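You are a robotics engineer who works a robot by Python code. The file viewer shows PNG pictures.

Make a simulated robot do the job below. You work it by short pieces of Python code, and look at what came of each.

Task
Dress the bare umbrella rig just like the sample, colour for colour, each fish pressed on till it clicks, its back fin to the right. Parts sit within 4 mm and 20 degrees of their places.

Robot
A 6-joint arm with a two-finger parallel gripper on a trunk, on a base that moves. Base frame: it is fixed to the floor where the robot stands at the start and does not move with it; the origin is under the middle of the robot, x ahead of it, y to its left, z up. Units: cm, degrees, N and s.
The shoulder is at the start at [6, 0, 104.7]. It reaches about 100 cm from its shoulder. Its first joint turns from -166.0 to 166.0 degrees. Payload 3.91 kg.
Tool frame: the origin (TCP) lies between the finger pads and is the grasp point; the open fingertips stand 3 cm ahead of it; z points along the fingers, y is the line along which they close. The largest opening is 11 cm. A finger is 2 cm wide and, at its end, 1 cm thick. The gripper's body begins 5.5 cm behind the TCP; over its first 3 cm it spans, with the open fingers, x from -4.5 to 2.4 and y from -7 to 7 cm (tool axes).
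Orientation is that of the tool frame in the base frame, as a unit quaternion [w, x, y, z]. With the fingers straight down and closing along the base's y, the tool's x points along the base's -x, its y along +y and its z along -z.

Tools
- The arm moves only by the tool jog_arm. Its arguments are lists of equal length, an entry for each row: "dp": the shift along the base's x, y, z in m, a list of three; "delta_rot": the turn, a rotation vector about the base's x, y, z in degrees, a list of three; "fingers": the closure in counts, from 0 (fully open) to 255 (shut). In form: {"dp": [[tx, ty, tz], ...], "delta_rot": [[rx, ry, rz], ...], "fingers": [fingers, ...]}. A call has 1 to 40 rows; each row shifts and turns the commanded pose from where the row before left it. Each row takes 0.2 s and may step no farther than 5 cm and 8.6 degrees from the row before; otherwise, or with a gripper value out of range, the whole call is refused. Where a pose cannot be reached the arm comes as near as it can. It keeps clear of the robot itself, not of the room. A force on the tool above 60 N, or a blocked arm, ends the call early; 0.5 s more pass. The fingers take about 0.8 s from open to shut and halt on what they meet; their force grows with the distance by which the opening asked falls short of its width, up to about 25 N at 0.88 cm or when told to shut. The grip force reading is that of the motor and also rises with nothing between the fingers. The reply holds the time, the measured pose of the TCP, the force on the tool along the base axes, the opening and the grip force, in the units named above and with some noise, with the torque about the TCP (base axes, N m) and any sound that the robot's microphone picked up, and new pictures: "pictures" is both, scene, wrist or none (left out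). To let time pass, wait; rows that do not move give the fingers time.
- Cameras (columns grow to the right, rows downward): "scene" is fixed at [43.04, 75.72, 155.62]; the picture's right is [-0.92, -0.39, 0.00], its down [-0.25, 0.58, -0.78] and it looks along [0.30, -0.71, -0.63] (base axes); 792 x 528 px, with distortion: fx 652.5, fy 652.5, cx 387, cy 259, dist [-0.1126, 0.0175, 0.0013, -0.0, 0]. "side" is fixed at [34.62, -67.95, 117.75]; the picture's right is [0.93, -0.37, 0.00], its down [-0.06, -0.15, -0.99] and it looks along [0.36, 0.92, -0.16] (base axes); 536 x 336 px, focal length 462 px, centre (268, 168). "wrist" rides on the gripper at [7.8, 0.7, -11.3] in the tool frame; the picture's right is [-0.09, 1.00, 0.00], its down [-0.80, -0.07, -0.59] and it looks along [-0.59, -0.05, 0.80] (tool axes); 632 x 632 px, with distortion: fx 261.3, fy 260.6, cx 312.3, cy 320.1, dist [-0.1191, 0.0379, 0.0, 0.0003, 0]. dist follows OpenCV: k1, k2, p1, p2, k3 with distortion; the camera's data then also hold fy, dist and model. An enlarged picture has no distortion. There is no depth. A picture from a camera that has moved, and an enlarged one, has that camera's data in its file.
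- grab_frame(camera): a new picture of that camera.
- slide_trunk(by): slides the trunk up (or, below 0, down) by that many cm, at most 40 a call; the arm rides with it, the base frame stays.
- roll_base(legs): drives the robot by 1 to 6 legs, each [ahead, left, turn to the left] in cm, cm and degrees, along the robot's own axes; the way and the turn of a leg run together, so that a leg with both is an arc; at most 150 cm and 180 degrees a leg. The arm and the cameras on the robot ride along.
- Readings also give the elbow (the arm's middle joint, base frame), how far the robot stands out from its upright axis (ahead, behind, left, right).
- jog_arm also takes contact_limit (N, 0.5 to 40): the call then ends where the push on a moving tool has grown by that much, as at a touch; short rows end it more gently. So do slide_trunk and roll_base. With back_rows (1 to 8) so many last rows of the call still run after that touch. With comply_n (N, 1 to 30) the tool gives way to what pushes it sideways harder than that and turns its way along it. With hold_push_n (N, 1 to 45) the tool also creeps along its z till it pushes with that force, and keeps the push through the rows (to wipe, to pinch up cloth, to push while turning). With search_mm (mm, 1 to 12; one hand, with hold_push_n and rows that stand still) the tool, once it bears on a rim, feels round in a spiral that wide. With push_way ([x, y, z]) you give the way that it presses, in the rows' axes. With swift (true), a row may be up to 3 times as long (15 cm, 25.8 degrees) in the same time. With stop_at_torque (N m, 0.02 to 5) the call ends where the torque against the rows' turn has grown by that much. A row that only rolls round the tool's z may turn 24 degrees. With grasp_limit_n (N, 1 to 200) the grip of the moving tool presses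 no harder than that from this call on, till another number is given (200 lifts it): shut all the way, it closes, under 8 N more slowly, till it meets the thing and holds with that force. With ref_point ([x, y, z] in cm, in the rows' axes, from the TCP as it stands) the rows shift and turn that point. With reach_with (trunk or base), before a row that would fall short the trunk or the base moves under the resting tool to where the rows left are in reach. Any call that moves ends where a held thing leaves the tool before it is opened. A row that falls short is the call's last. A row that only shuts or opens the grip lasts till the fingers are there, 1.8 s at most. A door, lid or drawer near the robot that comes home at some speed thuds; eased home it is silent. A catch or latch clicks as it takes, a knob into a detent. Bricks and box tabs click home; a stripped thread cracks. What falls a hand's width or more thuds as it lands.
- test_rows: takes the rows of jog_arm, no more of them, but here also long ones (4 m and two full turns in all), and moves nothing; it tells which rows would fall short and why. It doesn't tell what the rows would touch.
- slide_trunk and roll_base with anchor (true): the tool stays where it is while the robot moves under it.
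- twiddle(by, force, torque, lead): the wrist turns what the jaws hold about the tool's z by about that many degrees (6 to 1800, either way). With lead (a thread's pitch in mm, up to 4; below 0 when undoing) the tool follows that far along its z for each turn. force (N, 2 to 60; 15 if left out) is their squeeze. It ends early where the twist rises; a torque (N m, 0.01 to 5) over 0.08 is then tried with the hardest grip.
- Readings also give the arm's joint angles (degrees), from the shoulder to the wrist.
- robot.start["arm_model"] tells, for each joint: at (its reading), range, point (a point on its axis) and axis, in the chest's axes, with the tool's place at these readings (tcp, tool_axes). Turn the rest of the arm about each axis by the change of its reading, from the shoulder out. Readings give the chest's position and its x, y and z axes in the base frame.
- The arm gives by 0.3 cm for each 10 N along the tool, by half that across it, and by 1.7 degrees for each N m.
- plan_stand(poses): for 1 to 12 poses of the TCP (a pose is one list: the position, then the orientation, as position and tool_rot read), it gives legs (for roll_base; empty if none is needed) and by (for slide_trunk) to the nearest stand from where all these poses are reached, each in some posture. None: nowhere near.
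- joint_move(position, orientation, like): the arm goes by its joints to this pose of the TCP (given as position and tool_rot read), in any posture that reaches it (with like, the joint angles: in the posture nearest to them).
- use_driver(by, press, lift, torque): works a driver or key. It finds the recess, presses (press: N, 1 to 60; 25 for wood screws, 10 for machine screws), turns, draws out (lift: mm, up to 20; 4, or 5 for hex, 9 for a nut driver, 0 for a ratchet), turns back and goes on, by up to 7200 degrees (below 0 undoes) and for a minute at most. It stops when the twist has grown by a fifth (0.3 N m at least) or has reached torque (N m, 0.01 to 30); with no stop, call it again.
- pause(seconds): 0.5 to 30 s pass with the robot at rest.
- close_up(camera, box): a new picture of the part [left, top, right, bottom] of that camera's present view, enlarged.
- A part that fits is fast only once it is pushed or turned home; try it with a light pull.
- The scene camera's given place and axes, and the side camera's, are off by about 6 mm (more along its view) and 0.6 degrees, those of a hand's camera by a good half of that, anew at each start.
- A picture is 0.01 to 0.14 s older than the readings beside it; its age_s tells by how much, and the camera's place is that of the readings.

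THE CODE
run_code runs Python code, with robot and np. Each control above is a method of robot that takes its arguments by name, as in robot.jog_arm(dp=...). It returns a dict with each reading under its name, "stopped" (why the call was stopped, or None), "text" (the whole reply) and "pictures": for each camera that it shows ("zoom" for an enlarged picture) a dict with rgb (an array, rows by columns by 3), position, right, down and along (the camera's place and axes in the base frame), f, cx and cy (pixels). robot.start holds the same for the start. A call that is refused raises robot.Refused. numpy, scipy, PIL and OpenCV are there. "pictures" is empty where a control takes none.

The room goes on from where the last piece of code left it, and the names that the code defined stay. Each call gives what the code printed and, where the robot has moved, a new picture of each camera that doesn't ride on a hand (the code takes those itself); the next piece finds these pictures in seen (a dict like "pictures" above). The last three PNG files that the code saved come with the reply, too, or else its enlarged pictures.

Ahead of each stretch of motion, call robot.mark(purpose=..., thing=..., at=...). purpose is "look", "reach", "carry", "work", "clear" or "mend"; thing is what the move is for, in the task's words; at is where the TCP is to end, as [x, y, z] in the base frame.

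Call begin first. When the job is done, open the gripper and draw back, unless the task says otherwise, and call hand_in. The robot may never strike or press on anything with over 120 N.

Request:
begin()

```text
The code runs in /workdir/runs/start0.
time: 0.0
position: [44.81, -22.53, 112.91]
tool_rot: [0.0, 0.0, 1.0, 0.0]
contact_force: [-0.5, -0.6, -0.3]
torque: [0.03, 0.01, 0.02]
gripper_width: 11.0
grip_force: 0.1
joint angles: [21.8, 20.6, 0.0, 82.9, 0.0, 76.5, -21.8]
elbow: [15.87, -3.61, 146.74]
trunk travel left (down, up): [-46.2, 7.8]
robot x, y, heading: [0.15, 0.38, -0.1]
stands out: [52.0, 28.0, 28.0, 29.6]
chest position: [0.03, -0.17, 104.62]
chest axes: [[1.0, 0.0, -0.0007], [0.0, 1.0, 0.0006], [0.0007, -0.0006, 1.0]]
at 0 s; pictures: scene, side
```

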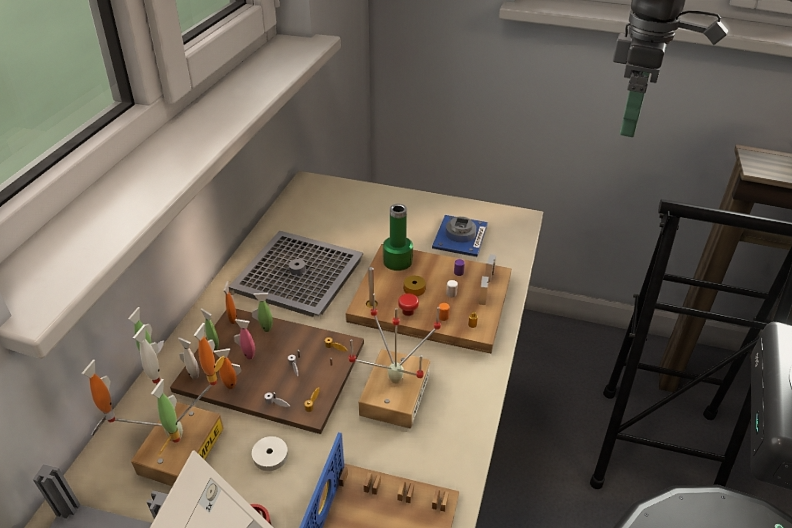

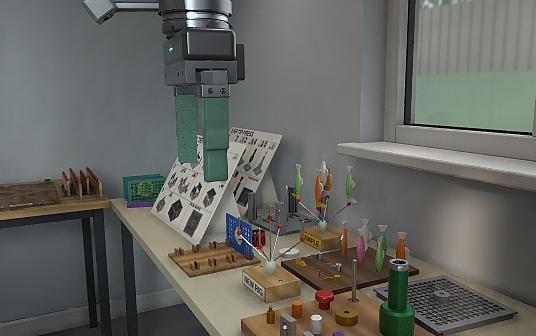

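```python
from PIL import Image
print(robot.start.keys())
print(robot.start['arm_model'])
def sv(p,name):
    Image.fromarray(p['rgb']).save(name)
z1=robot.close_up(camera='scene',box=[70,290,250,490])['pictures']['zoom']; sv(z1,'a.png')
z2=robot.close_up(camera='scene',box=[165,275,375,435])['pictures']['zoom']; sv(z2,'b.png')
z3=robot.close_up(camera='scene',box=[330,290,470,430])['pictures']['zoom']; sv(z3,'c.png')
print({k:(v if k!='rgb' else v.shape) for k,v in z1.items()})
```

```text
dict_keys(['stopped', 'text', 'time', 'position', 'tool_rot', 'contact_force', 'torque', 'gripper_width', 'grip_force', 'joint angles', 'elbow', 'trunk travel left (down, up)', 'robot x, y, heading', 'stands out', 'chest position', 'chest axes', 'pictures', 'arm_model'])
{'at': [21.77, 20.65, 0.0, 82.87, 0.0, 76.48, -21.77], 'range': [[-164.0, 164.0], [-84.0, 118.0], [0.0, 0.0], [2.0, 152.0], [-164.0, 164.0], [-115.0, 115.0], [-172.0, 172.0]], 'point': [[5.94, 0.05, -17.98], [5.93, 0.06, 0.02], [10.15, -1.62, 12.09], [15.64, -3.81, 42.03], [24.96, -7.53, 34.48], [44.65, -22.41, 28.78], [44.66, -22.41, 21.78]], 'axis': [[0.0007, -0.0006, -1.0], [0.371, 0.9287, -0.0003], [0.0, 0.0, 0.0], [0.371, 0.9287, -0.0003], [0.9031, -0.3608, -0.233], [0.3709, 0.9287, -0.0003], [0.0007, -0.0006, -1.0]], 'slides': [False, False, False, False, False, False, False], 'tcp': [44.66, -22.42, 8.28], 'tool_axes': [[-1.0, 0.0, -0.0007], [0.0, 1.0, -0.0006], [0.0007, -0.0006, -1.0]]}
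{'position': array([ 43.04,  75.72, 155.62]), 'right': array([-0.9211, -0.3894,  0.    ]), 'down': array([-0.2455,  0.5809, -0.7761]), 'along': array([ 0.3022, -0.7148, -0.6306]), 'f': 1632.4, 'cx': 981.4, 'cy': -77.9, 'age_s': 0.098, 'rgb': (524, 792, 3)}
at 0 s; pictures: a.png, b.png, c.png
```

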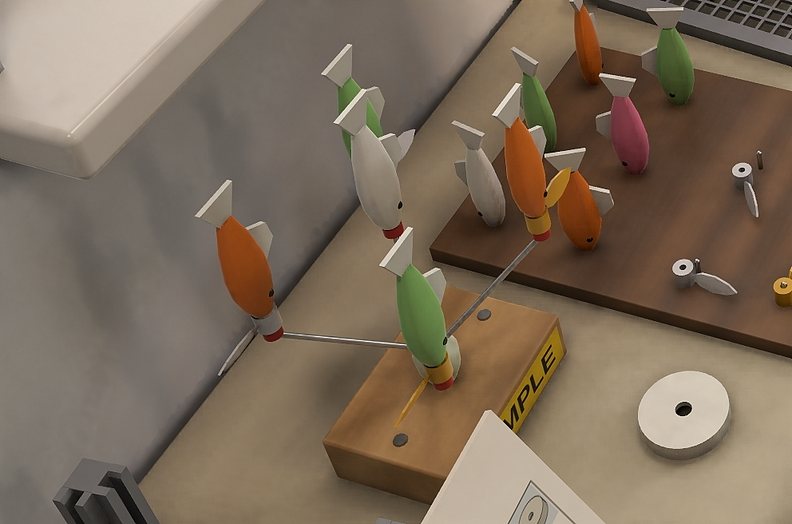

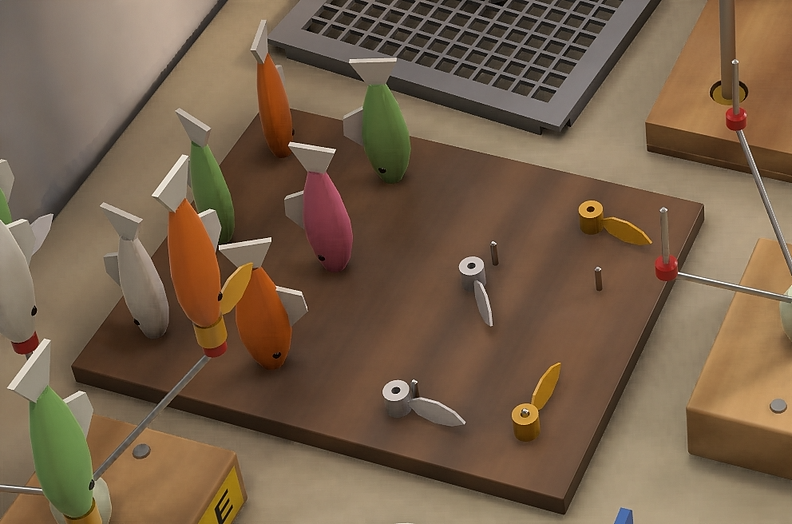

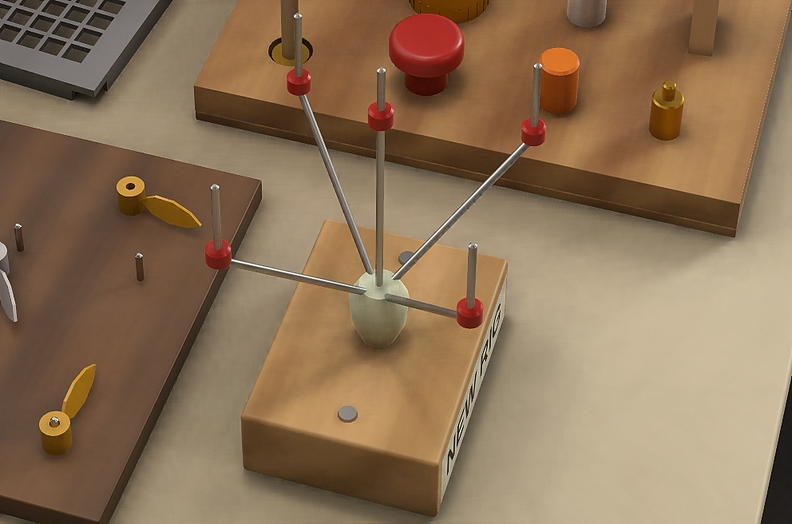

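```python
s1=robot.close_up(camera='side',box=[275,150,375,260])['pictures']['zoom']; sv(s1,'a.png')
s2=robot.close_up(camera='side',box=[280,210,425,300])['pictures']['zoom']; sv(s2,'b.png')
s3=robot.close_up(camera='side',box=[225,210,325,310])['pictures']['zoom']; sv(s3,'c.png')
print({k:(v if k!='rgb' else v.shape) for k,v in s1.items()})
for c,p in robot.start['pictures'].items(): print(c,{k:(v if k!='rgb' else v.shape) for k,v in p.items()})
```

```text
{'position': array([ 34.62, -67.95, 117.75]), 'right': array([ 0.9293, -0.3693,  0.    ]), 'down': array([-0.0603, -0.1517, -0.9866]), 'along': array([ 0.3644,  0.9168, -0.1632]), 'f': 1409.9, 'cx': 93.9, 'cy': 55.0, 'age_s': 0.109, 'rgb': (336, 536, 3)}
scene {'position': array([ 43.04,  75.72, 155.62]), 'right': array([-0.9211, -0.3894,  0.    ]), 'down': array([-0.2455,  0.5809, -0.7761]), 'along': array([ 0.3022, -0.7148, -0.6306]), 'f': 652.5, 'cx': 387.0, 'cy': 259.0, 'fy': 652.5, 'dist': array([-0.1126,  0.0175,  0.0013, -0.    ,  0.    ]), 'model': 'radial', 'age_s': 0.098, 'rgb': (528, 792, 3)}
wrist {'position': array([ 36.91, -21.76, 124.1 ]), 'right': array([0.088 , 0.9961, 0.0012]), 'down': array([ 0.8017, -0.0715,  0.5934]), 'along': array([ 0.5911, -0.0513, -0.8049]), 'f': 261.3, 'cx': 312.3, 'cy': 320.1, 'fy': 260.6, 'dist': array([-0.1191,  0.0379,  0.    ,  0.0003,  0.    ]), 'model': 'radial', 'age_s': 0.118, 'rgb': (632, 632, 3)}
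side {'position': array([ 34.62, -67.95, 117.75]), 'right': array([ 0.9293, -0.3693,  0.    ]), 'down': array([-0.0603, -0.1517, -0.9866]), 'along': array([ 0.3644,  0.9168, -0.1632]), 'f': 461.6, 'cx': 268.0, 'cy': 168.0, 'age_s': 0.109, 'rgb': (336, 536, 3)}
at 0 s; pictures: a.png, b.png, c.png
```

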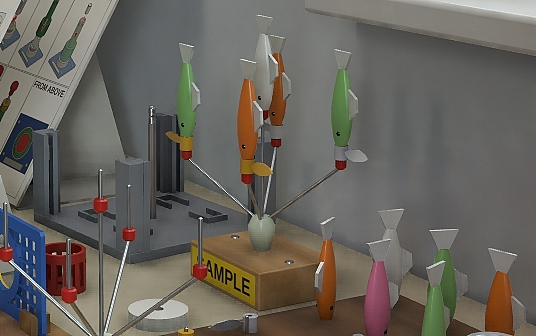

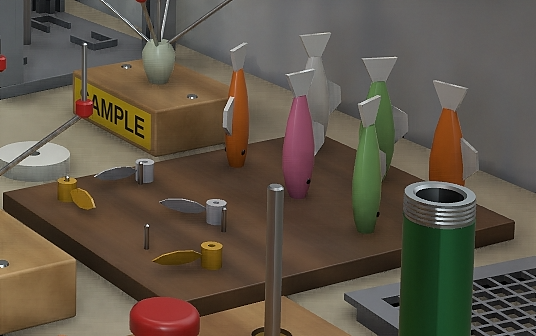

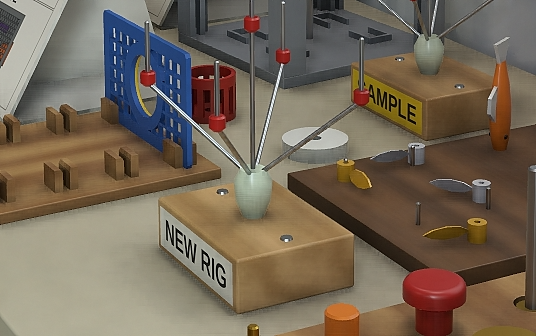

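```python
w=robot.grab_frame(camera='wrist')['pictures']['wrist']; sv(w,'a.png')
z=robot.close_up(camera='scene',box=[110,295,240,400])['pictures']['zoom']; sv(z,'b.png')
s=robot.close_up(camera='side',box=[283,155,368,215])['pictures']['zoom']; Image.fromarray(s['rgb']).resize((1072,672),Image.LANCZOS).save('c.png')
```

```text
at 0 s; pictures: a.png, b.png, c.png
```

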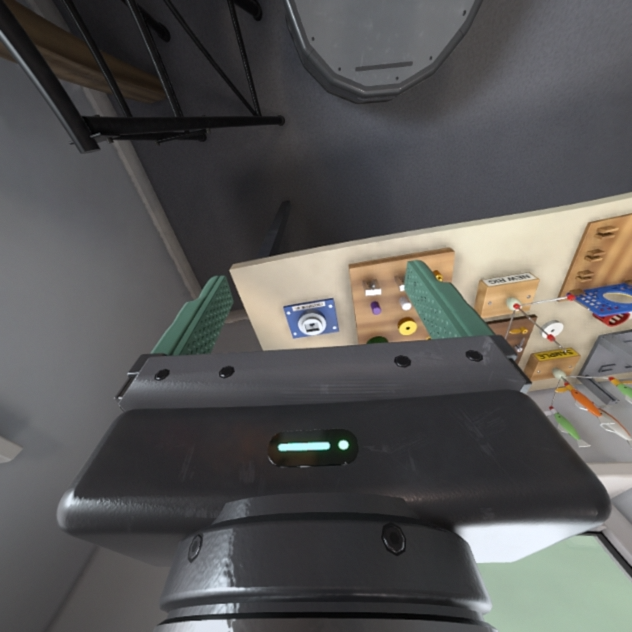

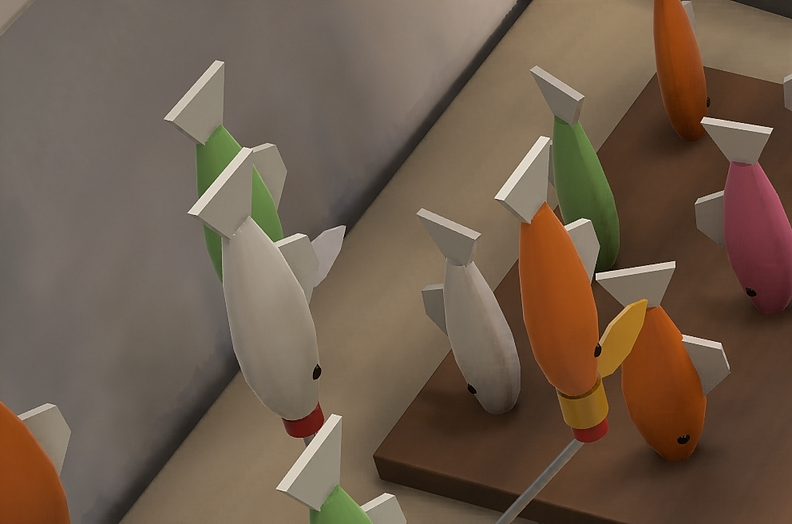

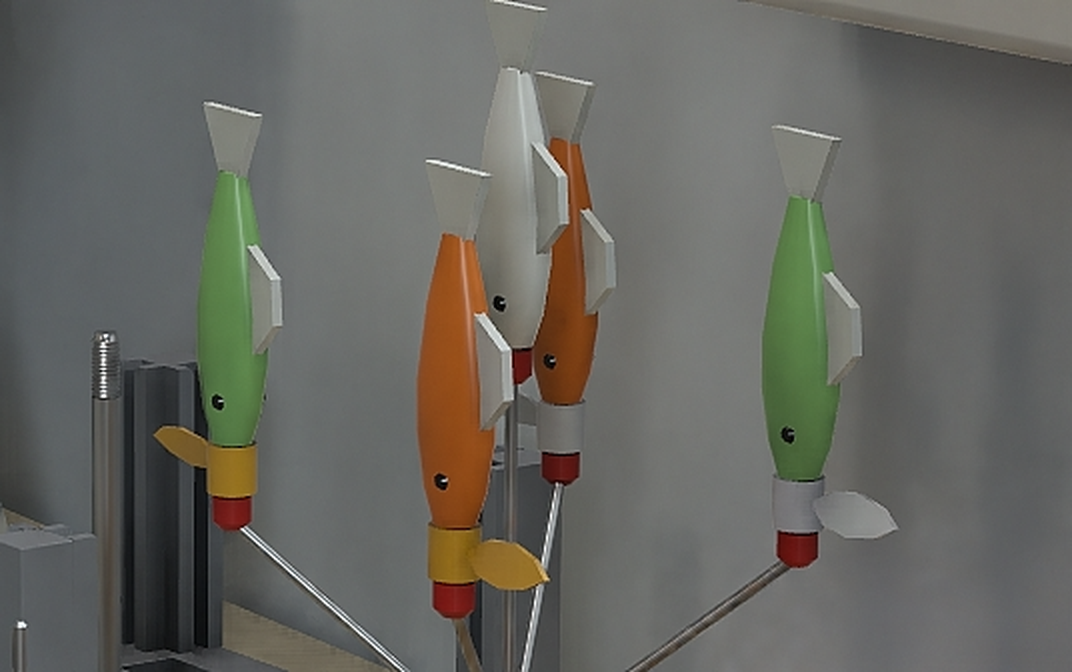

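```python
import cv2
from scipy.spatial.transform import Rotation as Rot
np.set_printoptions(precision=2,suppress=True,linewidth=150)
def ray(p,u,v):
    fy=p.get('fy',p['f'])
    if 'dist' in p and p['dist'] is not None:
        K=np.array([[p['f'],0,p['cx']],[0,fy,p['cy']],[0,0,1]])
        x,y=cv2.undistortPointsIter(np.array([[[u,v]]],float),K,np.array(p['dist'],float),None,None,(3,100,1e-9))[0,0]
    else:
        x=(u-p['cx'])/p['f']; y=(v-p['cy'])/fy
    d=x*p['right']+y*p['down']+p['along']
    return np.array(p['position'],float),d/np.linalg.norm(d)
def proj(p,X):
    d=np.array(X,float)-p['position']
    x=d@p['right']/(d@p['along']); y=d@p['down']/(d@p['along'])
    if 'dist' in p and p['dist'] is not None:
        k1,k2,p1,p2,k3=p['dist']; r2=x*x+y*y; g=1+k1*r2+k2*r2*r2+k3*r2**3
        x,y=x*g+2*p1*x*y+p2*(r2+2*x*x), y*g+p1*(r2+2*y*y)+2*p2*x*y
    return np.array([p['cx']+p['f']*x,p['cy']+p.get('fy',p['f'])*y])
def tri(*rs):
    A=np.zeros((3,3));b=np.zeros(3)
    for o,d in rs:
        M=np.eye(3)-np.outer(d,d);A+=M;b+=M@o
    X=np.linalg.solve(A,b)
    return X,np.array([np.linalg.norm(np.cross(X-o,d)) for o,d in rs])
def onz(r,z):
    o,d=r; return o+d*(z-o[2])/d[2]
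pts={'FRtop':((298,15),(362,38)),'FRbead':((299,82),(362,96)),'Cbead':((381,117),(252,23)),
'NRtop':((538,65),(217,63)),'NRbead':((533,131),(218,122)),'FLtop':((215,186),(283,2)),'FLbead':((218,254),(283,56)),
'NLtop':((472,245),(147,22)),'NLbead':((469,313),(148,77)),'screwL':((347,413),(222,191)),'screwR':((406,257),(286,239)),
'blkNL':((439,463),(160,199)),'blkNR':((508,260),(234,262)),'blkFR':((326,220),(354,238))}
for k,(a,b) in pts.items(): print(k,*tri(ray(z3,*a),ray(s3,*b)))
print()
pts={'sNLbead':((443,383),(187,155)),'sNRbead':((541,235),(247,179)),'sFLbead':((273,334),(276,143)),'sCbead':((394,232),(265,114)),'screwL':((400,439),(235,237)),'screwR':((484,314),(289,262))}
for k,(a,b) in pts.items(): print(k,*tri(ray(z1,*a),ray(s1,*b)))
print()
pts={'goldR':((590,209),(211,245)),'silR':((471,266),(216,202)),'silL':((396,390),(144,162)),'goldL':((525,414),(67,181)),'pin1':((598,268),(147,225)),'pin2':((494,242),(224,207)),
'pinktail':((313,147),(300,72)),'greenRtail':((373,60),(370,99)),'orFtail':((259,35),(450,84)),'greenFtail':((193,118),(379,58)),'whitetail':((121,212),(316,34)),'orNtail':((246,242),(238,47))}
for k,(a,b) in pts.items(): print(k,*tri(ray(z2,*a),ray(s2,*b)))
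```

```text
FRtop [72.88 11.35 92.15] [0.75 0.75]
FRbead [72.91 11.41 88.59] [0.8 0.8]
Cbead [67.64 15.71 92.5 ] [0.78 0.78]
NRtop [63.34 10.35 92.04] [0.79 0.79]
NRbead [63.38 10.44 88.57] [0.83 0.83]
FLtop [71.95 20.98 92.1 ] [0.74 0.74]
FLbead [71.96 21.03 88.51] [0.76 0.76]
NLtop [62.41 20.06 92.04] [0.78 0.78]
NLbead [62.42 20.14 88.52] [0.82 0.82]
screwL [67.26 20.08 80.42] [0.84 0.84]
screwR [68.12 11.63 80.41] [0.8 0.8]
blkNL [63.23 20.77 80.22] [0.92 0.92]
blkNR [64.2  10.06 80.3 ] [0.81 0.81]
blkFR [72.12 10.73 80.16] [0.82 0.82]

sNLbead [86.45 41.87 88.29] [0.77 0.77]
sNRbead [87.37 32.24 88.33] [0.73 0.73]
sFLbead [95.98 42.85 88.36] [0.7 0.7]
sCbead [91.75 37.45 92.36] [0.8 0.8]
screwL [91.31 41.7  80.35] [0.7 0.7]
screwR [92.1  33.28 80.4 ] [0.71 0.71]

goldR [81.01 11.59 79.47] [0.8 0.8]
silR [84.65 17.26 79.45] [0.8 0.8]
silL [84.06 25.3  79.37] [0.76 0.76]
goldL [77.99 24.18 79.33] [0.8 0.8]
pin1 [78.8  15.14 79.66] [0.83 0.83]
pin2 [84.23 15.65 79.76] [0.81 0.81]
pinktail [91.44 18.83 86.35] [0.69 0.69]
greenRtail [92.06 12.44 86.41] [0.73 0.73]
orFtail [98.27 13.07 86.43] [0.7 0.7]
greenFtail [97.75 19.43 86.4 ] [0.65 0.65]
whitetail [97.24 25.83 86.33] [0.7 0.7]
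orNtail [90.88 25.21 86.32] [0.67 0.67]
at 0 s; pictures: none, as the robot has not moved
```

```python
SC=robot.start['pictures']['scene']; SD=robot.start['pictures']['side']
print('sill corner',tri(ray(SC,35,345),ray(SD,338,145)))
zs=tri(ray(SC,35,345),ray(SD,338,145))[0][2]
print('sill other',onz(ray(SC,341,38),zs))
for uv in [(543,211),(478,527),(301,171),(60,480)]: print('table',onz(ray(SC,*uv),77))
for uv in [(231,268),(630,197)]: print('table w',onz(ray(w,*uv),77))
def zoom(cam,X,half=None,P=None):
    P=P or {'scene':SC,'side':SD}.get(cam) or robot.grab_frame(camera='wrist')['pictures']['wrist']
    u,v=proj(P,X); H,W=P['rgb'].shape[:2]
    k=half or 6
    hw,hh=W/k/2,H/k/2
    u=min(max(u,hw),W-hw); v=min(max(v,hh),H-hh)
    return robot.close_up(camera=cam,box=[int(round(u-hw)),int(round(v-hh)),int(round(u+hw)),int(round(v+hh))])['pictures']['zoom']
g0s=zoom('scene',[44.8,-22.5,113.5]); g0d=zoom('side',[44.8,-22.5,114],3)
sv(g0s,'a.png'); Image.fromarray(g0d['rgb']).resize((1072,672),Image.LANCZOS).save('b.png')
w0=zoom('wrist',[70,16,85],4); sv(w0,'c.png')
```

```text
sill corner (array([100.41,  45.16, 102.48]), array([0.57, 0.57]))
sill other [109.15 -53.83 102.48]
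table [ 56.57 -41.13  77.  ]
table [48.65 32.38 77.  ]
table [111.48 -35.3   77.  ]
table [103.64  49.08  77.  ]
table w [ 57.28 -39.66  77.  ]
table w [49.4  33.77 77.  ]
at 0 s; pictures: a.png, b.png, c.png
```

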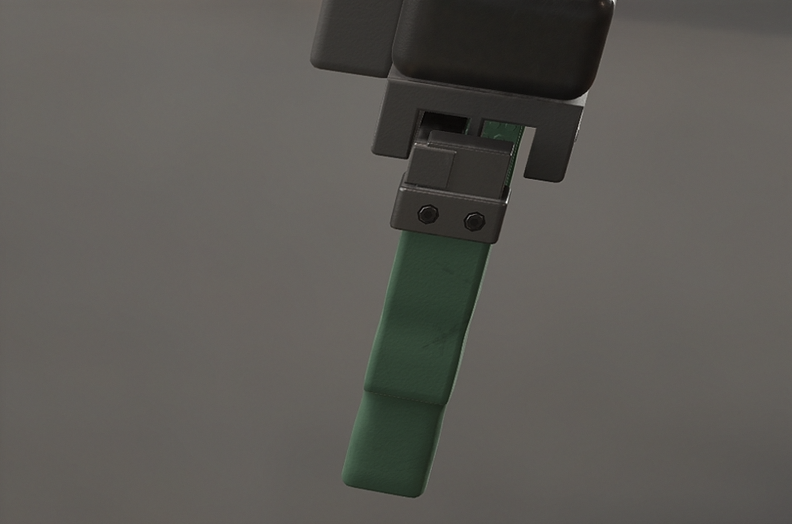

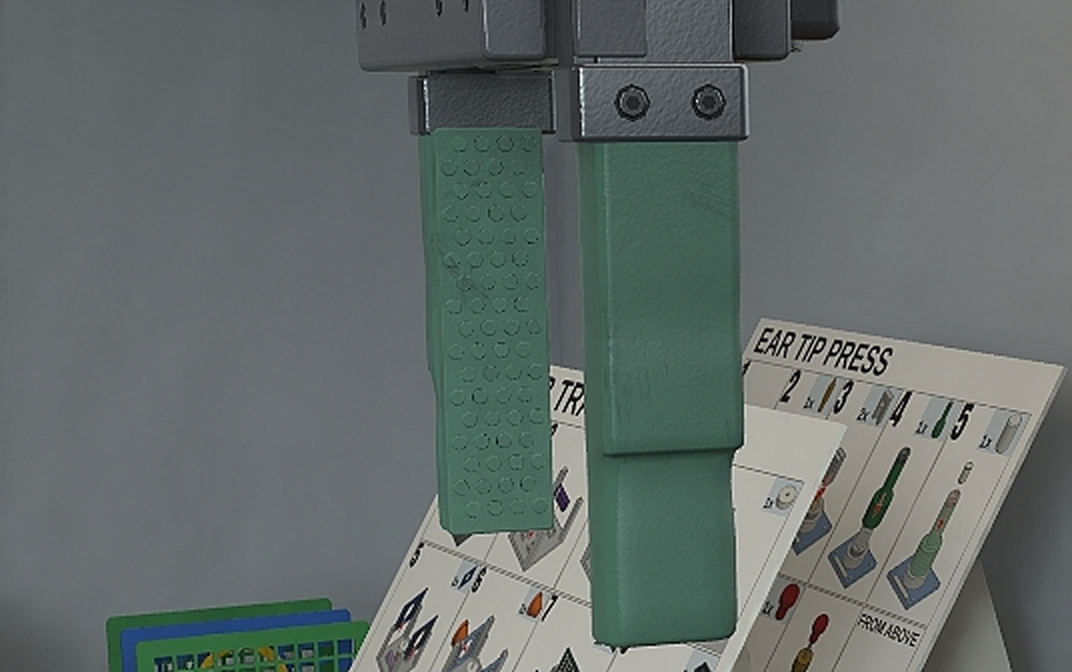

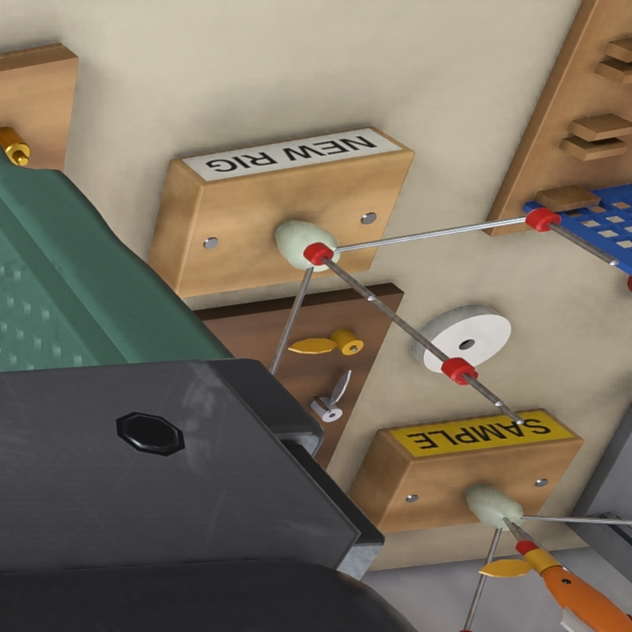

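```python
def onplane(r,n,c):
    o,d=r; n=np.array(n,float); return o+d*(c-o@n)/(d@n)
T0=np.array(robot.start['position'])
for uv in [(57,515),(611,507),(112,412),(548,397),(117,393),(530,380),(160,600),(546,600)]:
    print(uv,[onplane(ray(w,*uv),[1,0,0],T0[0]-xx)-T0 for xx in (2.4,1.5)])
a=robot.close_up(camera='side',box=[70,0,270,125])['pictures']['zoom']; Image.fromarray(a['rgb']).resize((1072,672),Image.LANCZOS).save('a.png'); hA=a
b=robot.close_up(camera='scene',box=[580,0,778,132])['pictures']['zoom']; sv(b,'b.png'); hB=b
sl1=robot.close_up(camera='scene',box=[0,280,132,368])['pictures']['zoom']
sl2=robot.close_up(camera='side',box=[325,120,414,176])['pictures']['zoom']
im=Image.new('RGB',(792+536,528)); im.paste(Image.fromarray(sl1['rgb']),(0,0)); im.paste(Image.fromarray(sl2['rgb']),(792,0)); im.save('c.png')
```

```text
(57, 515) [array([-2.4 , -4.85,  9.68]), array([-1.5 , -5.77,  9.43])]
(611, 507) [array([-2.4 ,  5.46,  9.78]), array([-1.5 ,  6.23,  9.54])]
(112, 412) [array([-2.4 , -5.26,  7.31]), array([-1.5 , -6.25,  6.68])]
(548, 397) [array([-2.4 ,  6.09,  7.59]), array([-1.5 ,  6.96,  7.  ])]
(117, 393) [array([-2.4 , -5.53,  6.65]), array([-1.5 , -6.56,  5.91])]
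(530, 380) [array([-2.4 ,  6.  ,  7.04]), array([-1.5 ,  6.86,  6.36])]
(160, 600) [array([-2.4 , -2.11, 10.8 ]), array([-1.5 , -2.58, 10.74])]
(546, 600) [array([-2.4 ,  3.6 , 10.79]), array([-1.5 ,  4.07, 10.73])]
at 0 s; pictures: a.png, b.png, c.png
```

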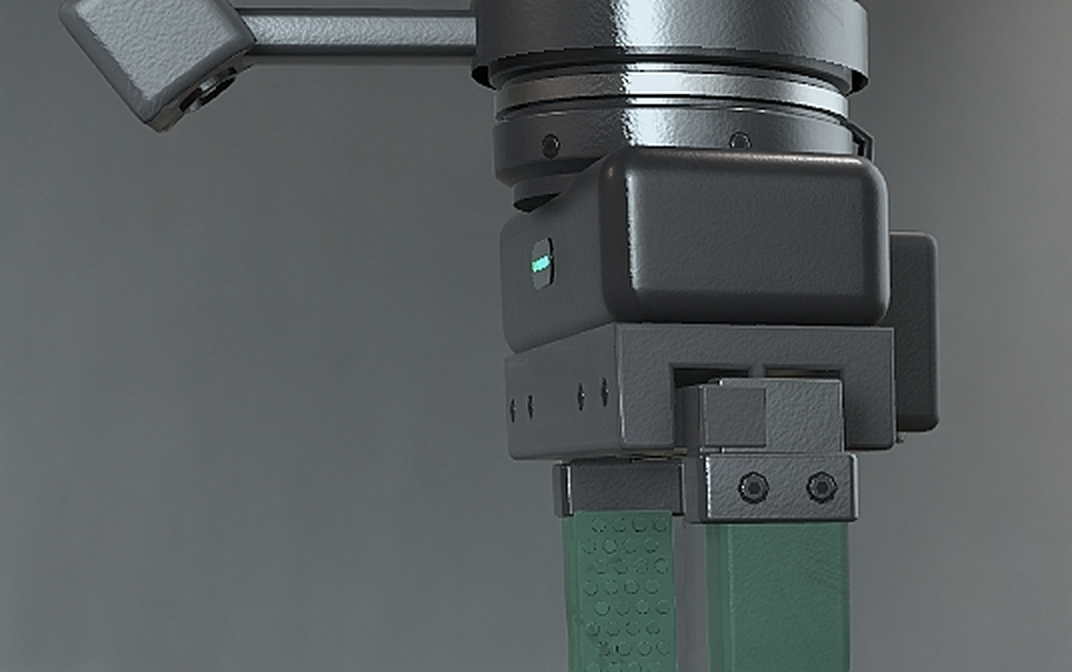

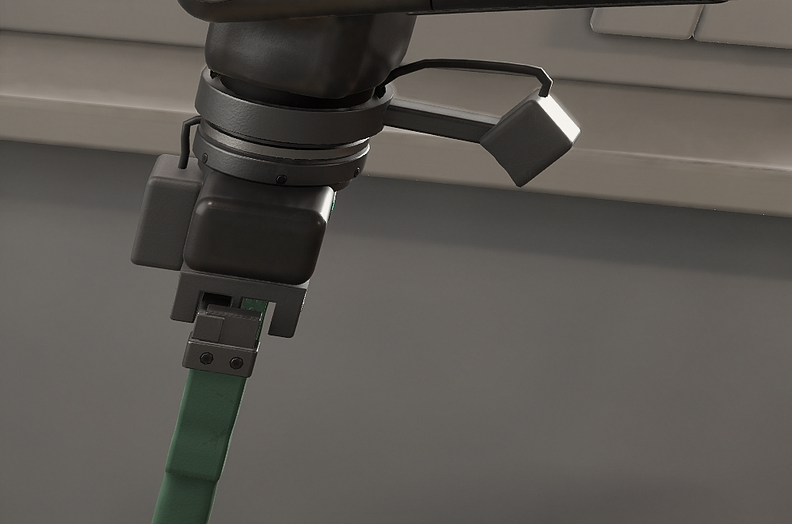

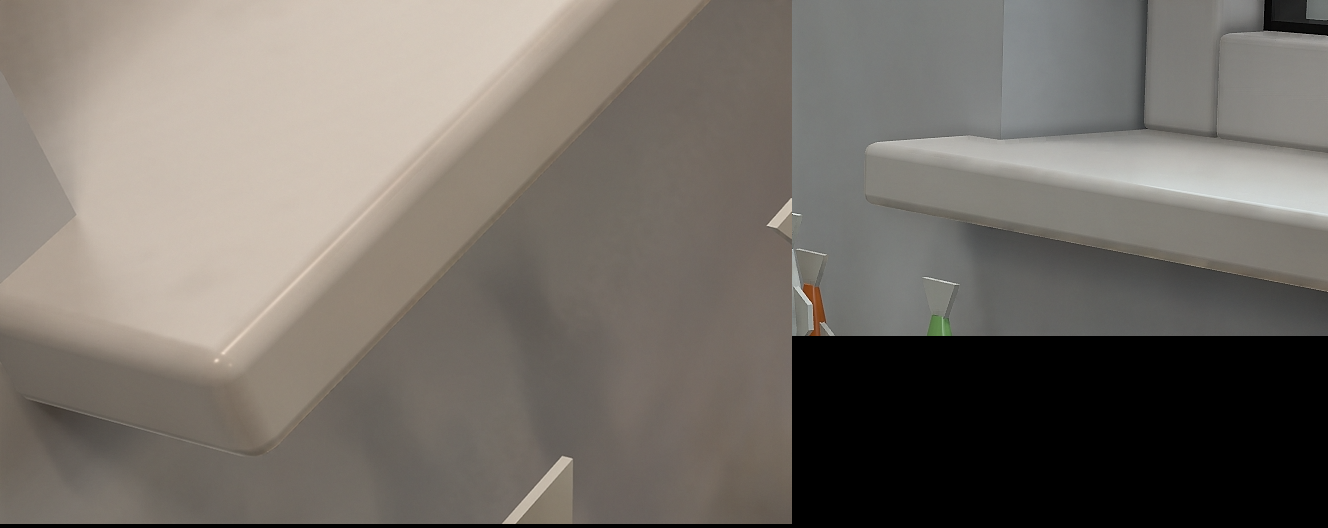

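```python
from scipy.optimize import least_squares
def Rq(q): return Rot.from_quat([q[1],q[2],q[3],q[0]]).as_matrix()
def pose(r): return (np.array(r['position'],float),Rq(r['tool_rot']))
P0=pose(robot.start)
CAL={'scene':np.zeros(6),'side':np.zeros(6),'wrist':np.zeros(6)}
def meta(p,cam): 
    m={k:v for k,v in p.items() if k!='rgb'}; m['cam']=cam; return m
def corr(p,cam=None,cal=None):
    cam=cam or p['cam']; c=(cal or CAL)[cam]
    R=np.array([p['right'],p['down'],p['along']]).T
    q=dict(p); q['position']=p['position']+R@c[:3]
    R2=R@Rot.from_rotvec(np.radians(c[3:])).as_matrix()
    q['right'],q['down'],q['along']=R2.T
    return q
OBS=[]  # (meta, uv, name, toolpose or None, sigma px)
def ob(p,cam,name,uv,tp=None,s=2.0): OBS.append((meta(p,cam),np.array(uv,float),name,tp,s))
for k,(a,b) in {'FRtop':((298,15),(362,38)),'FRbead':((299,82),(362,96)),'Cbead':((381,117),(252,23)),
'NRtop':((538,65),(217,63)),'NRbead':((533,131),(218,122)),'FLtop':((215,186),(283,2)),'FLbead':((218,254),(283,56)),
'NLtop':((472,245),(147,22)),'NLbead':((469,313),(148,77)),'screwL':((347,413),(222,191)),'screwR':((407,257),(286,239))}.items():
    ob(z3,'scene',k,a,s=1); ob(s3,'side',k,b,s=1)
for k,(a,b) in {'sscrewL':((400,439),(235,237)),'sscrewR':((484,314),(289,262))}.items():
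    ob(z1,'scene',k,a,s=1); ob(s1,'side',k,b,s=1)
for k,(a,b) in {'goldR':((590,209),(211,245)),'silR':((471,266),(216,202)),'silL':((396,390),(144,162)),'pin1':((598,268),(147,225)),'pin2':((494,242),(224,207))}.items():
    ob(z2,'scene',k,a,s=1); ob(s2,'side',k,b,s=1)
ob(z3,'scene','Ctop',(381,69),s=1)
ob(z1,'scene','disc',(683,408),s=1)
for k,uv in {'screwL':(368,218),'screwR':(210,242),'NRbead':(318,254),'NLbead':(542,219),'Cbead':(459,371),'NRtop':(372,298),'NLtop':(615,263),'sscrewL':(540,483),'sscrewR':(412,498),'silL':(331,414),'disc':(466,344)}.items(): ob(w0,'wrist',k,uv,s=1.5)
TOOLP={}
def tp_(name,X,s): TOOLP[name]=(np.array(X,float),np.array(s,float)*np.ones(3))
# finger tip corners (tool frame)
tp_('tipLi+',[1,5.5,3],.06); tp_('tipLi-',[-1,5.5,3],.06); tp_('tipLo',[0,6.5,3],.08); tp_('tipRo',[0,-6.5,3],.08)
ob(g0d,'side','tipLi+',(449/2,534/2),P0,1.5); ob(g0d,'side','tipLi-',(553/2,529/2),P0,1.5); ob(g0d,'side','tipRo',(673/2,644/2),P0,2)
ob(g0s,'scene','tipLo',(382,493),P0,2)
PTS={}
def BA(verbose=True):
    names=sorted({o[2] for o in OBS})
    for n in names:
        if n not in PTS:
            if n in TOOLP: PTS[n]=TOOLP[n][0].copy()
            else:
                rs=[ray(corr(o[0]),*o[1]) for o in OBS if o[2]==n]
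                if len(rs)>1: PTS[n]=tri(*rs)[0]
    names=[n for n in names if n in PTS]; idx={n:i for i,n in enumerate(names)}
    obs=[o for o in OBS if o[2] in idx]
    cams=['scene','side','wrist']
    ci=np.array([cams.index(o[0]['cam']) for o in obs]); pi=np.array([idx[o[2]] for o in obs])
    Rc=np.array([[o[0]['right'],o[0]['down'],o[0]['along']] for o in obs]); Cc=np.array([o[0]['position'] for o in obs])
    xy=np.array([(lambda d:d[:2]/d[2])(np.linalg.solve(R.T,ray(o[0],*o[1])[1])) for o,R in zip(obs,Rc)])
    wt=np.array([o[0]['f']/o[4] for o in obs])
    Tt=np.array([o[3][0] if o[3] else np.zeros(3) for o in obs]); Rt=np.array([o[3][1] if o[3] else np.eye(3) for o in obs])
    sig=np.array([[.5,.5,.9,.5,.5,.5],[.5,.5,.9,.5,.5,.5],[.3,.3,.45,.3,.3,.3]])
    def res(x,raw=False):
        c=x[:18].reshape(3,6); X=x[18:].reshape(-1,3)
        W=np.einsum('nij,nj->ni',Rt,X[pi])+Tt
        d=np.einsum('nij,nj->ni',Rc,W-Cc)-c[ci,:3]
        dR=Rot.from_rotvec(np.radians(c[:,3:])).as_matrix()[ci]
        d=np.einsum('nji,nj->ni',dR,d)
        e=(d[:,:2]/d[:,2:]-xy)*wt[:,None]
        if raw: return e
        pr=[(X[idx[n]]-v[0])/v[1] for n,v in TOOLP.items() if n in idx]
        ex=[f({n:X[i] for n,i in idx.items()}) for f in EXTRA]
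        return np.concatenate([e.ravel(),(c/sig).ravel(),np.ravel(pr)]+[np.ravel(v) for v in ex])
    x0=np.concatenate([CAL[c] for c in cams]+[PTS[n] for n in names])
    s=least_squares(res,x0,loss='soft_l1',f_scale=2)
    for i,c in enumerate(cams): CAL[c]=s.x[6*i:6*i+6]
    for n,i in idx.items(): PTS[n]=s.x[18+3*i:21+3*i]
    e=res(s.x,True); cov=np.sqrt(np.diag(np.linalg.pinv(s.jac.T@s.jac)))
    print('rms',np.sqrt((e**2).mean()),CAL)
    for o,ee in zip(obs,e):
        if np.abs(ee).max()>2.5: print(' big',o[0]['cam'],o[2],ee)
    if verbose:
        for n,i in idx.items(): print(n,PTS[n],cov[18+3*i:21+3*i])
EXTRA=[lambda P:[(P[a][2]-P['NLbead'][2])/.02 for a in('FRbead','FLbead','NRbead')]+[(P[a][2]-P['screwL'][2])/.02 for a in('screwR','sscrewL','sscrewR')]]
BA()
def T2(pa,a,pb,b): return tri(ray(corr(pa,'scene'),*a),ray(corr(pb,'side'),*b))
print('sill top',T2(sl1,(222,368),sl2,(867-792,145)),'bot',T2(sl1,(257,455),sl2,(868-792,202)),'reveal',T2(sl1,(77,216),sl2,(1002-792,139)))
sl3=robot.close_up(camera='scene',box=[260,10,392,98])['pictures']['zoom']; sv(sl3,'a.png')
fA=zoom('scene',[95,23,84]); fB=zoom('scene',[95,14,84]); sv(fA,'b.png'); sv(fB,'c.png')
```

```text
rms 0.28446219058490174 {'scene': array([-0.38, -0.08, -0.  , -0.06, -0.55, -0.27]), 'side': array([-0.26,  0.06,  0.33,  0.  , -0.3 ,  0.31]), 'wrist': array([-0.11,  0.23,  0.21, -0.17,  0.05,  0.08])}
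Cbead [67.9 16.8 92.6] [0.22 0.32 0.16]
FLbead [72.18 22.09 88.6 ] [0.26 0.35 0.18]
FLtop [72.17 22.06 92.2 ] [0.25 0.35 0.17]
FRbead [73.22 12.54 88.6 ] [0.25 0.31 0.18]
FRtop [73.21 12.52 92.2 ] [0.25 0.31 0.16]
NLbead [62.63 21.03 88.6 ] [0.2  0.33 0.18]
NLtop [62.63 21.01 92.15] [0.2  0.33 0.16]
NRbead [63.68 11.45 88.6 ] [0.19 0.29 0.18]
NRtop [63.65 11.43 92.13] [0.19 0.29 0.16]
disc [79.76 33.98 78.11] [0.34 0.44 0.28]
goldR [81.33 12.73 79.43] [0.33 0.34 0.25]
pin1 [79.07 16.24 79.65] [0.31 0.35 0.25]
pin2 [84.51 16.81 79.73] [0.35 0.36 0.25]
screwL [67.47 20.99 80.45] [0.24 0.35 0.25]
screwR [68.38 12.6  80.45] [0.23 0.31 0.24]
silL [84.24 26.39 79.38] [0.36 0.4  0.26]
silR [84.91 18.41 79.42] [0.36 0.37 0.26]
sscrewL [91.33 42.78 80.45] [0.44 0.51 0.25]
sscrewR [92.21 34.43 80.45] [0.43 0.46 0.25]
tipLi+ [1.  5.5 3. ] [0.05 0.06 0.05]
tipLi- [-0.98  5.5   3.01] [0.05 0.06 0.05]
tipLo [-0.02  6.5   2.99] [0.07 0.08 0.08]
tipRo [ 0.   -6.5   2.99] [0.06 0.08 0.06]
sill top (array([100.17,  46.26, 102.88]), array([0.02, 0.02])) bot (array([100.36,  46.33, 100.2 ]), array([0.08, 0.08])) reveal (array([106.3 ,  44.31, 103.06]), array([0., 0.]))
at 0 s; pictures: a.png, b.png, c.png
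```

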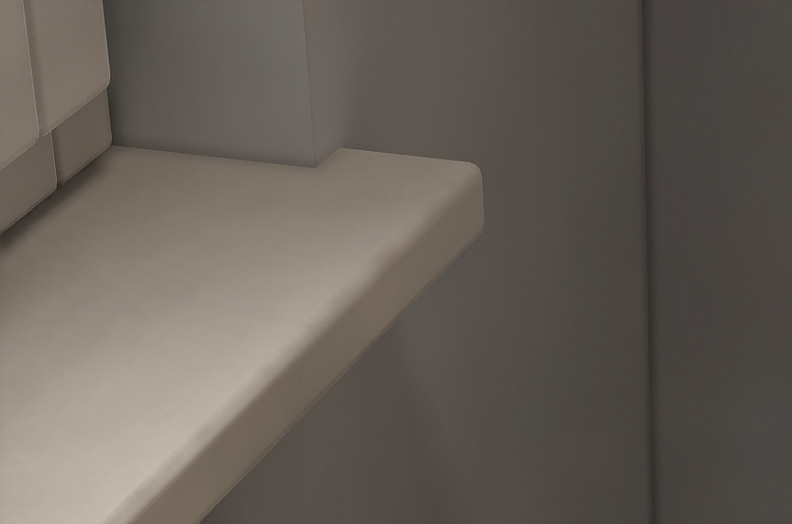

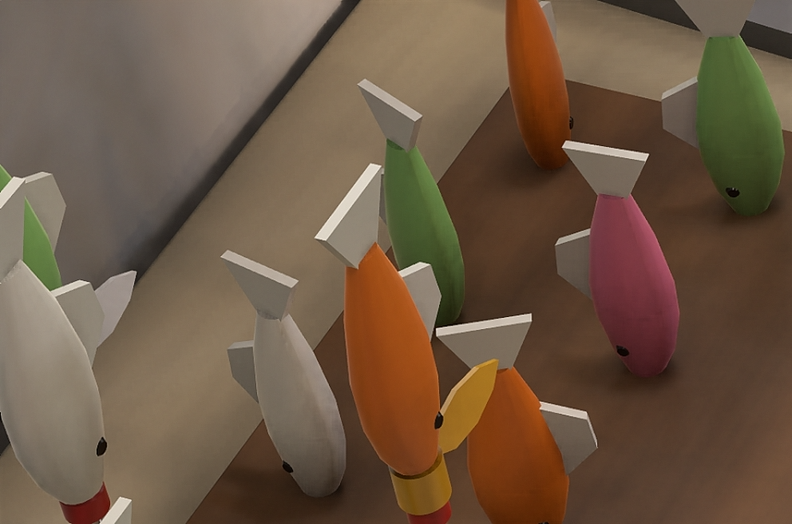

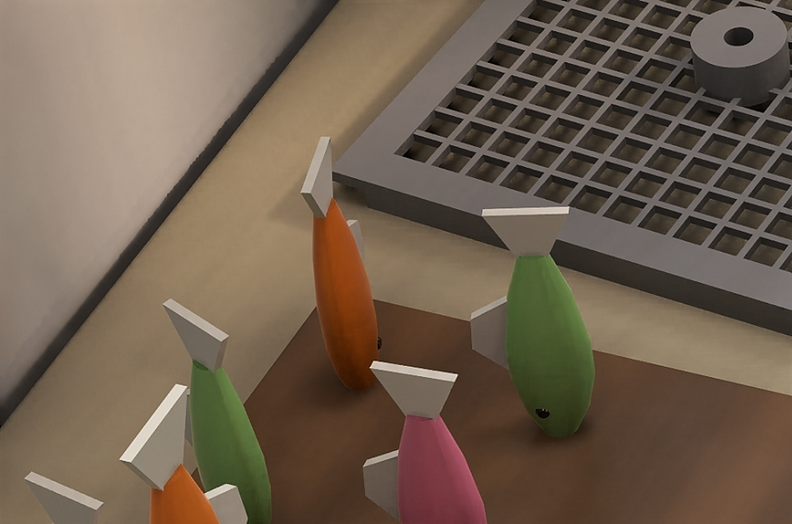

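```python
def S(p,uv,z,cam='scene'): return onz(ray(corr(p,cam),*uv),z)
tails={'pink':((313,147),(300,72)),'greenN':((373,60),(370,99)),'orF':((259,35),(450,84)),'greenF':((193,118),(379,58)),'white':((121,212),(316,34)),'orN':((246,242),(238,47))}
for k,(a,b) in tails.items(): print(k,T2(z2,a,s2,b))
zt=86.4
ends={'white':(fA,(296,285),(223,254)),'greenF':(fA,(420,119),(361,82)),'orN':(fA,(437,332),(531,317)),'greenN':(fB,(569,210),(482,212)),'orF':(fB,(306,193),(325,138))}
FISH={}
for k,(p,a,b) in ends.items():
    A,B=S(p,a,zt),S(p,b,zt); d=B-A; FISH[k]=((A+B)/2,np.degrees(np.arctan2(d[1],d[0]))); print(k,FISH[k],np.linalg.norm(d))
print('sample tail',T2(fA,(349,202),s1,(248,61)))
A,B=S(fA,(321,239),98),S(fA,(377,165),98); print('sample fin',np.degrees(np.arctan2(*(B-A)[1::-1])))
print('sill far',S(sl3,(480,166),103),S(sl3,(483,226),100.1),'reveal',S(sl3,(316,167),103.05))
print('sill near bottom',S(sl1,(272,450),100.1),S(sl1,(708,0),100.1))
for uv in [(563,500),(704,205),(72,367),(270,103)]: print('tray',S(z2,uv,78.3))
print(T2(z2,(563,500),s2,(3,193)),T2(z2,(704,205),s2,(190,304)))
bA=zoom('scene',[82,19,79]); sv(bA,'a.png')
bB=zoom('side',[82,19,79]); Image.fromarray(bB['rgb']).resize((1072,672),Image.LANCZOS).save('b.png')
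bC=zoom('scene',[92,42,88]); sv(bC,'c.png')
```

```text
pink (array([91.73, 20.07, 86.34]), array([0.02, 0.02]))
greenN (array([92.43, 13.72, 86.36]), array([0.02, 0.02]))
orF (array([98.66, 14.39, 86.35]), array([0.01, 0.01]))
greenF (array([98.05, 20.72, 86.36]), array([0.04, 0.04]))
white (array([97.46, 27.09, 86.33]), array([0.01, 0.01]))
orN (array([91.09, 26.42, 86.34]), array([0.04, 0.04]))
white (array([97.36, 27.19, 86.4 ]), np.float64(-3.578449351886291)) 2.3532395548210108
greenF (array([97.99, 20.81, 86.4 ]), np.float64(-13.5926386535483)) 2.3337299387531885
orN (array([91.09, 26.51, 86.4 ]), np.float64(-143.9426411678637)) 2.2809354630822773
greenN (array([92.37, 13.78, 86.4 ]), np.float64(25.323175783974655)) 2.331285626055508
orF (array([98.63, 14.47, 86.4 ]), np.float64(-68.57669520986374)) 2.2624200773295775
sample tail (array([87.46, 33.27, 98.38]), array([0.04, 0.04]))
sample fin -84.06356011603339
sill far [110.67 -52.   103.  ] [111.28 -53.18 100.1 ] reveal [116.47 -49.26 103.05]
sill near bottom [100.4  46.  100.1] [102.05  31.18 100.1 ]
tray [74.8  28.03 78.3 ]
tray [76.69  9.24 78.3 ]
tray [99.59 30.59 78.3 ]
tray [101.35  11.67  78.3 ]
(array([74.91, 27.89, 78.1 ]), array([0.03, 0.03])) (array([77.31,  8.68, 78.  ]), array([0.46, 0.46]))
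at 0 s; pictures: a.png, b.png, c.png
```

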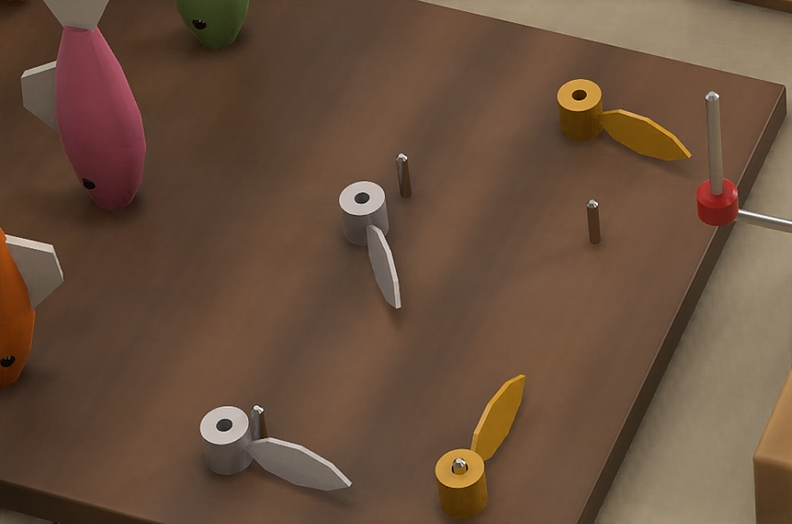

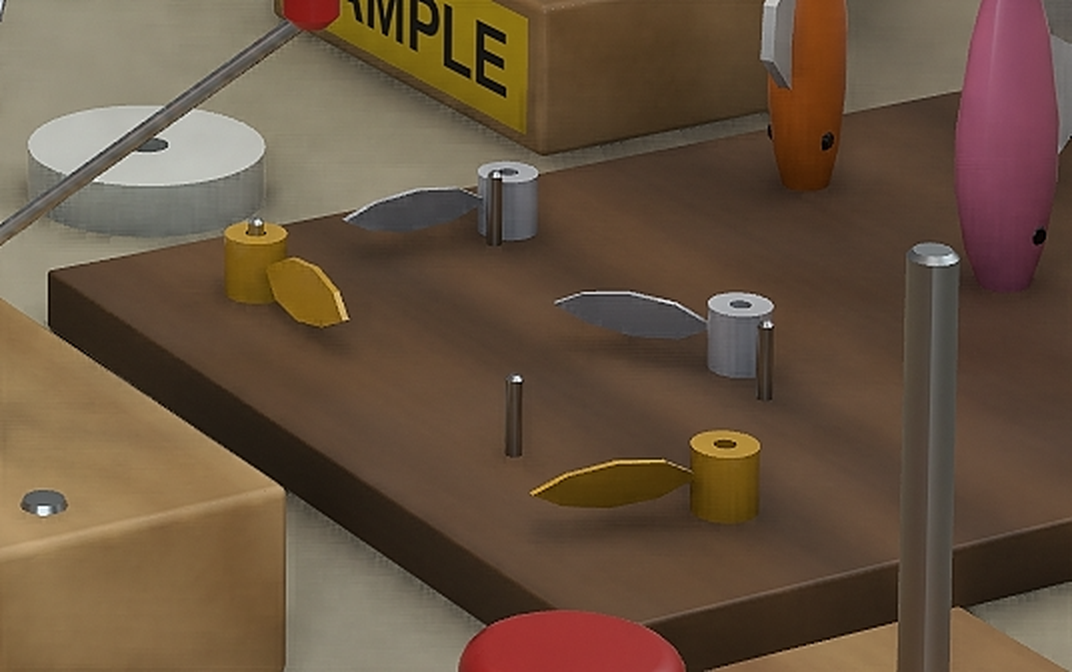

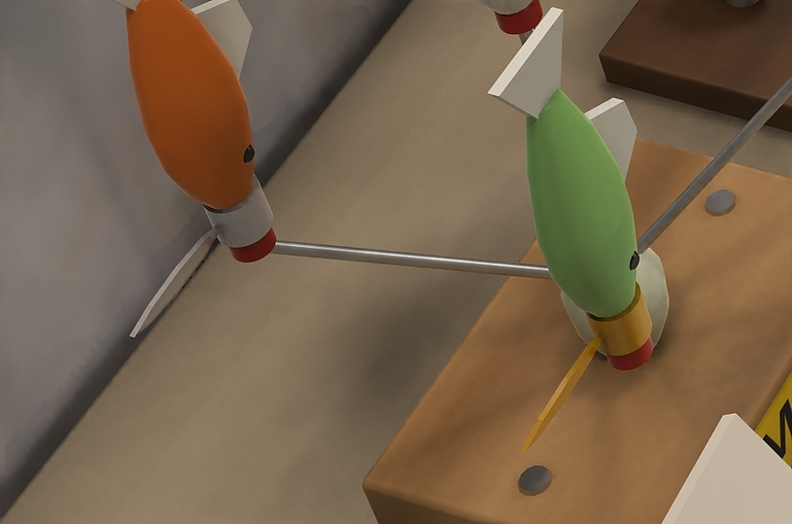

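```python
def toT(X,P=P0): return P[1].T@(X-P[0])
def hp(p,cam,uv,y,P=P0): 
    n=P[1][:,1]; return toT(onplane(ray(corr(p,cam),*uv),n,n@P[0]+y),P)
print('side')
for nm,uv,y in [('camlow',(163,131),-.7),('camR',(255,42),-.7),('camL',(62,18),2),('arm',(350,64),0.7),('box top',(938,233),-2.5),('box bot',(938,430),-2.5),('box bot',(938,430),-3.5),('railL',(619,450),-5.5),('railR',(895,448),-5.5),('rail far',(509,457),5.5),('bodytop',(880,155),-5.5),('collarL',(472,75),0),('collarR',(868,75),0),('fbaseL',(706,520),-7),('fbaseR',(858,520),-7)]:
    print(nm,hp(hA,'side',(uv[0]/2,uv[1]/2),y))
for nm,uv,y in [('step',(604,452),-7),('step',(743,447),-7),('stepin',(588,452),-5.5),('pad',(440,128),5.5),('pad',(541,128),5.5)]:
    print(nm,hp(g0d,'side',(uv[0]/2,uv[1]/2),y))
print('scene')
for nm,uv,y in [('camlow',(520,186),2.1),('cam',(580,133),2.1),('cam',(540,90),-.7),('cam',(481,143),1),('boxbot',(132,262),2.5),('boxbot',(132,262),3.5),('boxtop',(158,155),-2.5),('rail',(171,319),5.5),('rail',(294,337),5.5),('collar',(195,98),0),('collar',(388,110),0),('wr',(206,55),0),('wr',(414,35),0),('j5',(178,3),3)]:
    print(nm,hp(hB,'scene',uv,y))
BL={}
for k,(a,b,ta,tb) in {'goldR':((579.5,95),(725,443),(691,156),(530,493)),'silR':((362,198),(741,304),(398,308),(555,302)),'silL':((224,425),(508,172),(351,484),(344,219)),'goldL':((460,468),(255,234),(524,376),(347,320))}.items():
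    c=T2(bA,a,bB,np.array(b)/2); t=T2(bA,ta,bB,np.array(tb)/2); d=t[0]-c[0]; BL[k]=(c[0],np.degrees(np.arctan2(d[1],d[0]))); print(k,c,t,BL[k][1],np.linalg.norm(d[:2]))
print('pin3',T2(bA,(258,408),bB,(496/2,173/2)),'pin2',T2(bA,(402,156),bB,(766/2,324/2)),'pin1',T2(bA,(593,203),bB,(515/2,377/2)),'pin1 foot',T2(bA,(595,240),bB,(513/2,455/2)))
print('sample NL tip',T2(bC,(526,450),s,(154/2,432/2)),'bead',T2(bC,(630,350),s,(232/2,512/2)))
print('sample NR tip',T2(fA,(496,360),s,(549/2,579/2)),'bead',T2(z2,(215,347),s,(453/2,600/2)))
print('sample FR tip',T2(fA,(135,271),s,(897/2,527/2)))
print('sample FL tip',S(bC,(133,335),89.55),'bead',T2(bC,(254,243),s,(561/2,467/2)))
print('fin',T2(fA,(429,264),s,(504/2,352/2)),T2(fA,(439,294),s,(504/2,398/2)))
```

```text
side
camlow [  8.62  -0.7  -10.62]
camR [  7.11  -0.7  -12.1 ]
camL [ 10.03   2.   -12.77]
arm [  5.46   0.7  -12.06]
box top [-4.08 -2.5  -9.23]
box bot [-4.03 -2.5  -5.82]
box bot [-3.69 -3.5  -5.8 ]
railL [ 2.3  -5.5  -5.42]
railR [-2.27 -5.5  -5.45]
rail far [ 2.27  5.5  -5.47]
bodytop [ -2.1  -5.5 -10.1]
collarL [  3.5    0.   -11.88]
collarR [ -3.62   0.   -12.25]
fbaseL [ 1.29 -7.   -4.33]
fbaseR [-1.16 -7.   -4.3 ]
step [ 1.07 -7.    0.05]
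step [-0.97 -7.    0.08]
stepin [ 0.94 -5.5   0.23]
pad [ 0.88  5.5  -4.41]
pad [-0.97  5.5  -4.39]
scene
camlow [  8.52   2.1  -11.22]
cam [  9.9    2.1  -13.36]
cam [  8.35  -0.7  -13.85]
cam [  6.84   1.   -12.23]
boxbot [-4.4   2.5  -6.42]
boxbot [-4.34  3.5  -6.8 ]
boxtop [-4.64 -2.5  -9.04]
rail [-2.3   5.5  -5.57]
rail [ 2.26  5.5  -5.62]
collar [ -3.61   0.   -12.22]
collar [  3.37   0.   -12.68]
wr [ -3.58   0.   -13.86]
wr [  3.52   0.   -15.46]
j5 [ -4.83   3.   -16.46]
goldR (array([81.33, 12.7 , 79.41]), array([0.01, 0.01])) (array([77.73, 13.11, 78.91]), array([0.01, 0.01])) 173.45309010837312 3.6245671571686944
silR (array([84.93, 18.37, 79.4 ]), array([0.01, 0.01])) (array([82.41, 20.95, 78.89]), array([0.01, 0.01])) 134.22403169911644 3.6087718556617547
silL (array([84.28, 26.41, 79.39]), array([0., 0.])) (array([80.65, 26.42, 78.91]), array([0.01, 0.01])) 179.73184231639323 3.625806586934944
goldL (array([78.16, 25.22, 79.38]), array([0., 0.])) (array([78.35, 21.63, 78.88]), array([0.04, 0.04])) -87.03179928935675 3.5977430888969963
pin3 (array([83.65, 25.76, 79.66]), array([0.02, 0.02])) pin2 (array([84.56, 16.81, 79.64]), array([0., 0.])) pin1 (array([79.07, 16.26, 79.65]), array([0.02, 0.02])) pin1 foot (array([79.08, 16.28, 78.18]), array([0., 0.]))
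sample NL tip (array([86.  , 46.41, 89.77]), array([0., 0.])) bead (array([86.44, 42.87, 88.46]), array([0.03, 0.03]))
sample NR tip (array([87.92, 29.7 , 89.73]), array([0.02, 0.02])) bead (array([87.47, 33.31, 88.45]), array([0.01, 0.01]))
sample FR tip (array([97.44, 30.77, 89.77]), array([0.01, 0.01]))
sample FL tip [95.81 47.38 89.55] bead (array([96.  , 43.93, 88.48]), array([0.05, 0.05]))
fin (array([87.63, 31.3 , 94.55]), array([0.02, 0.02])) (array([87.61, 31.24, 93.53]), array([0.03, 0.03]))
at 0 s; pictures: none, as the robot has not moved
```

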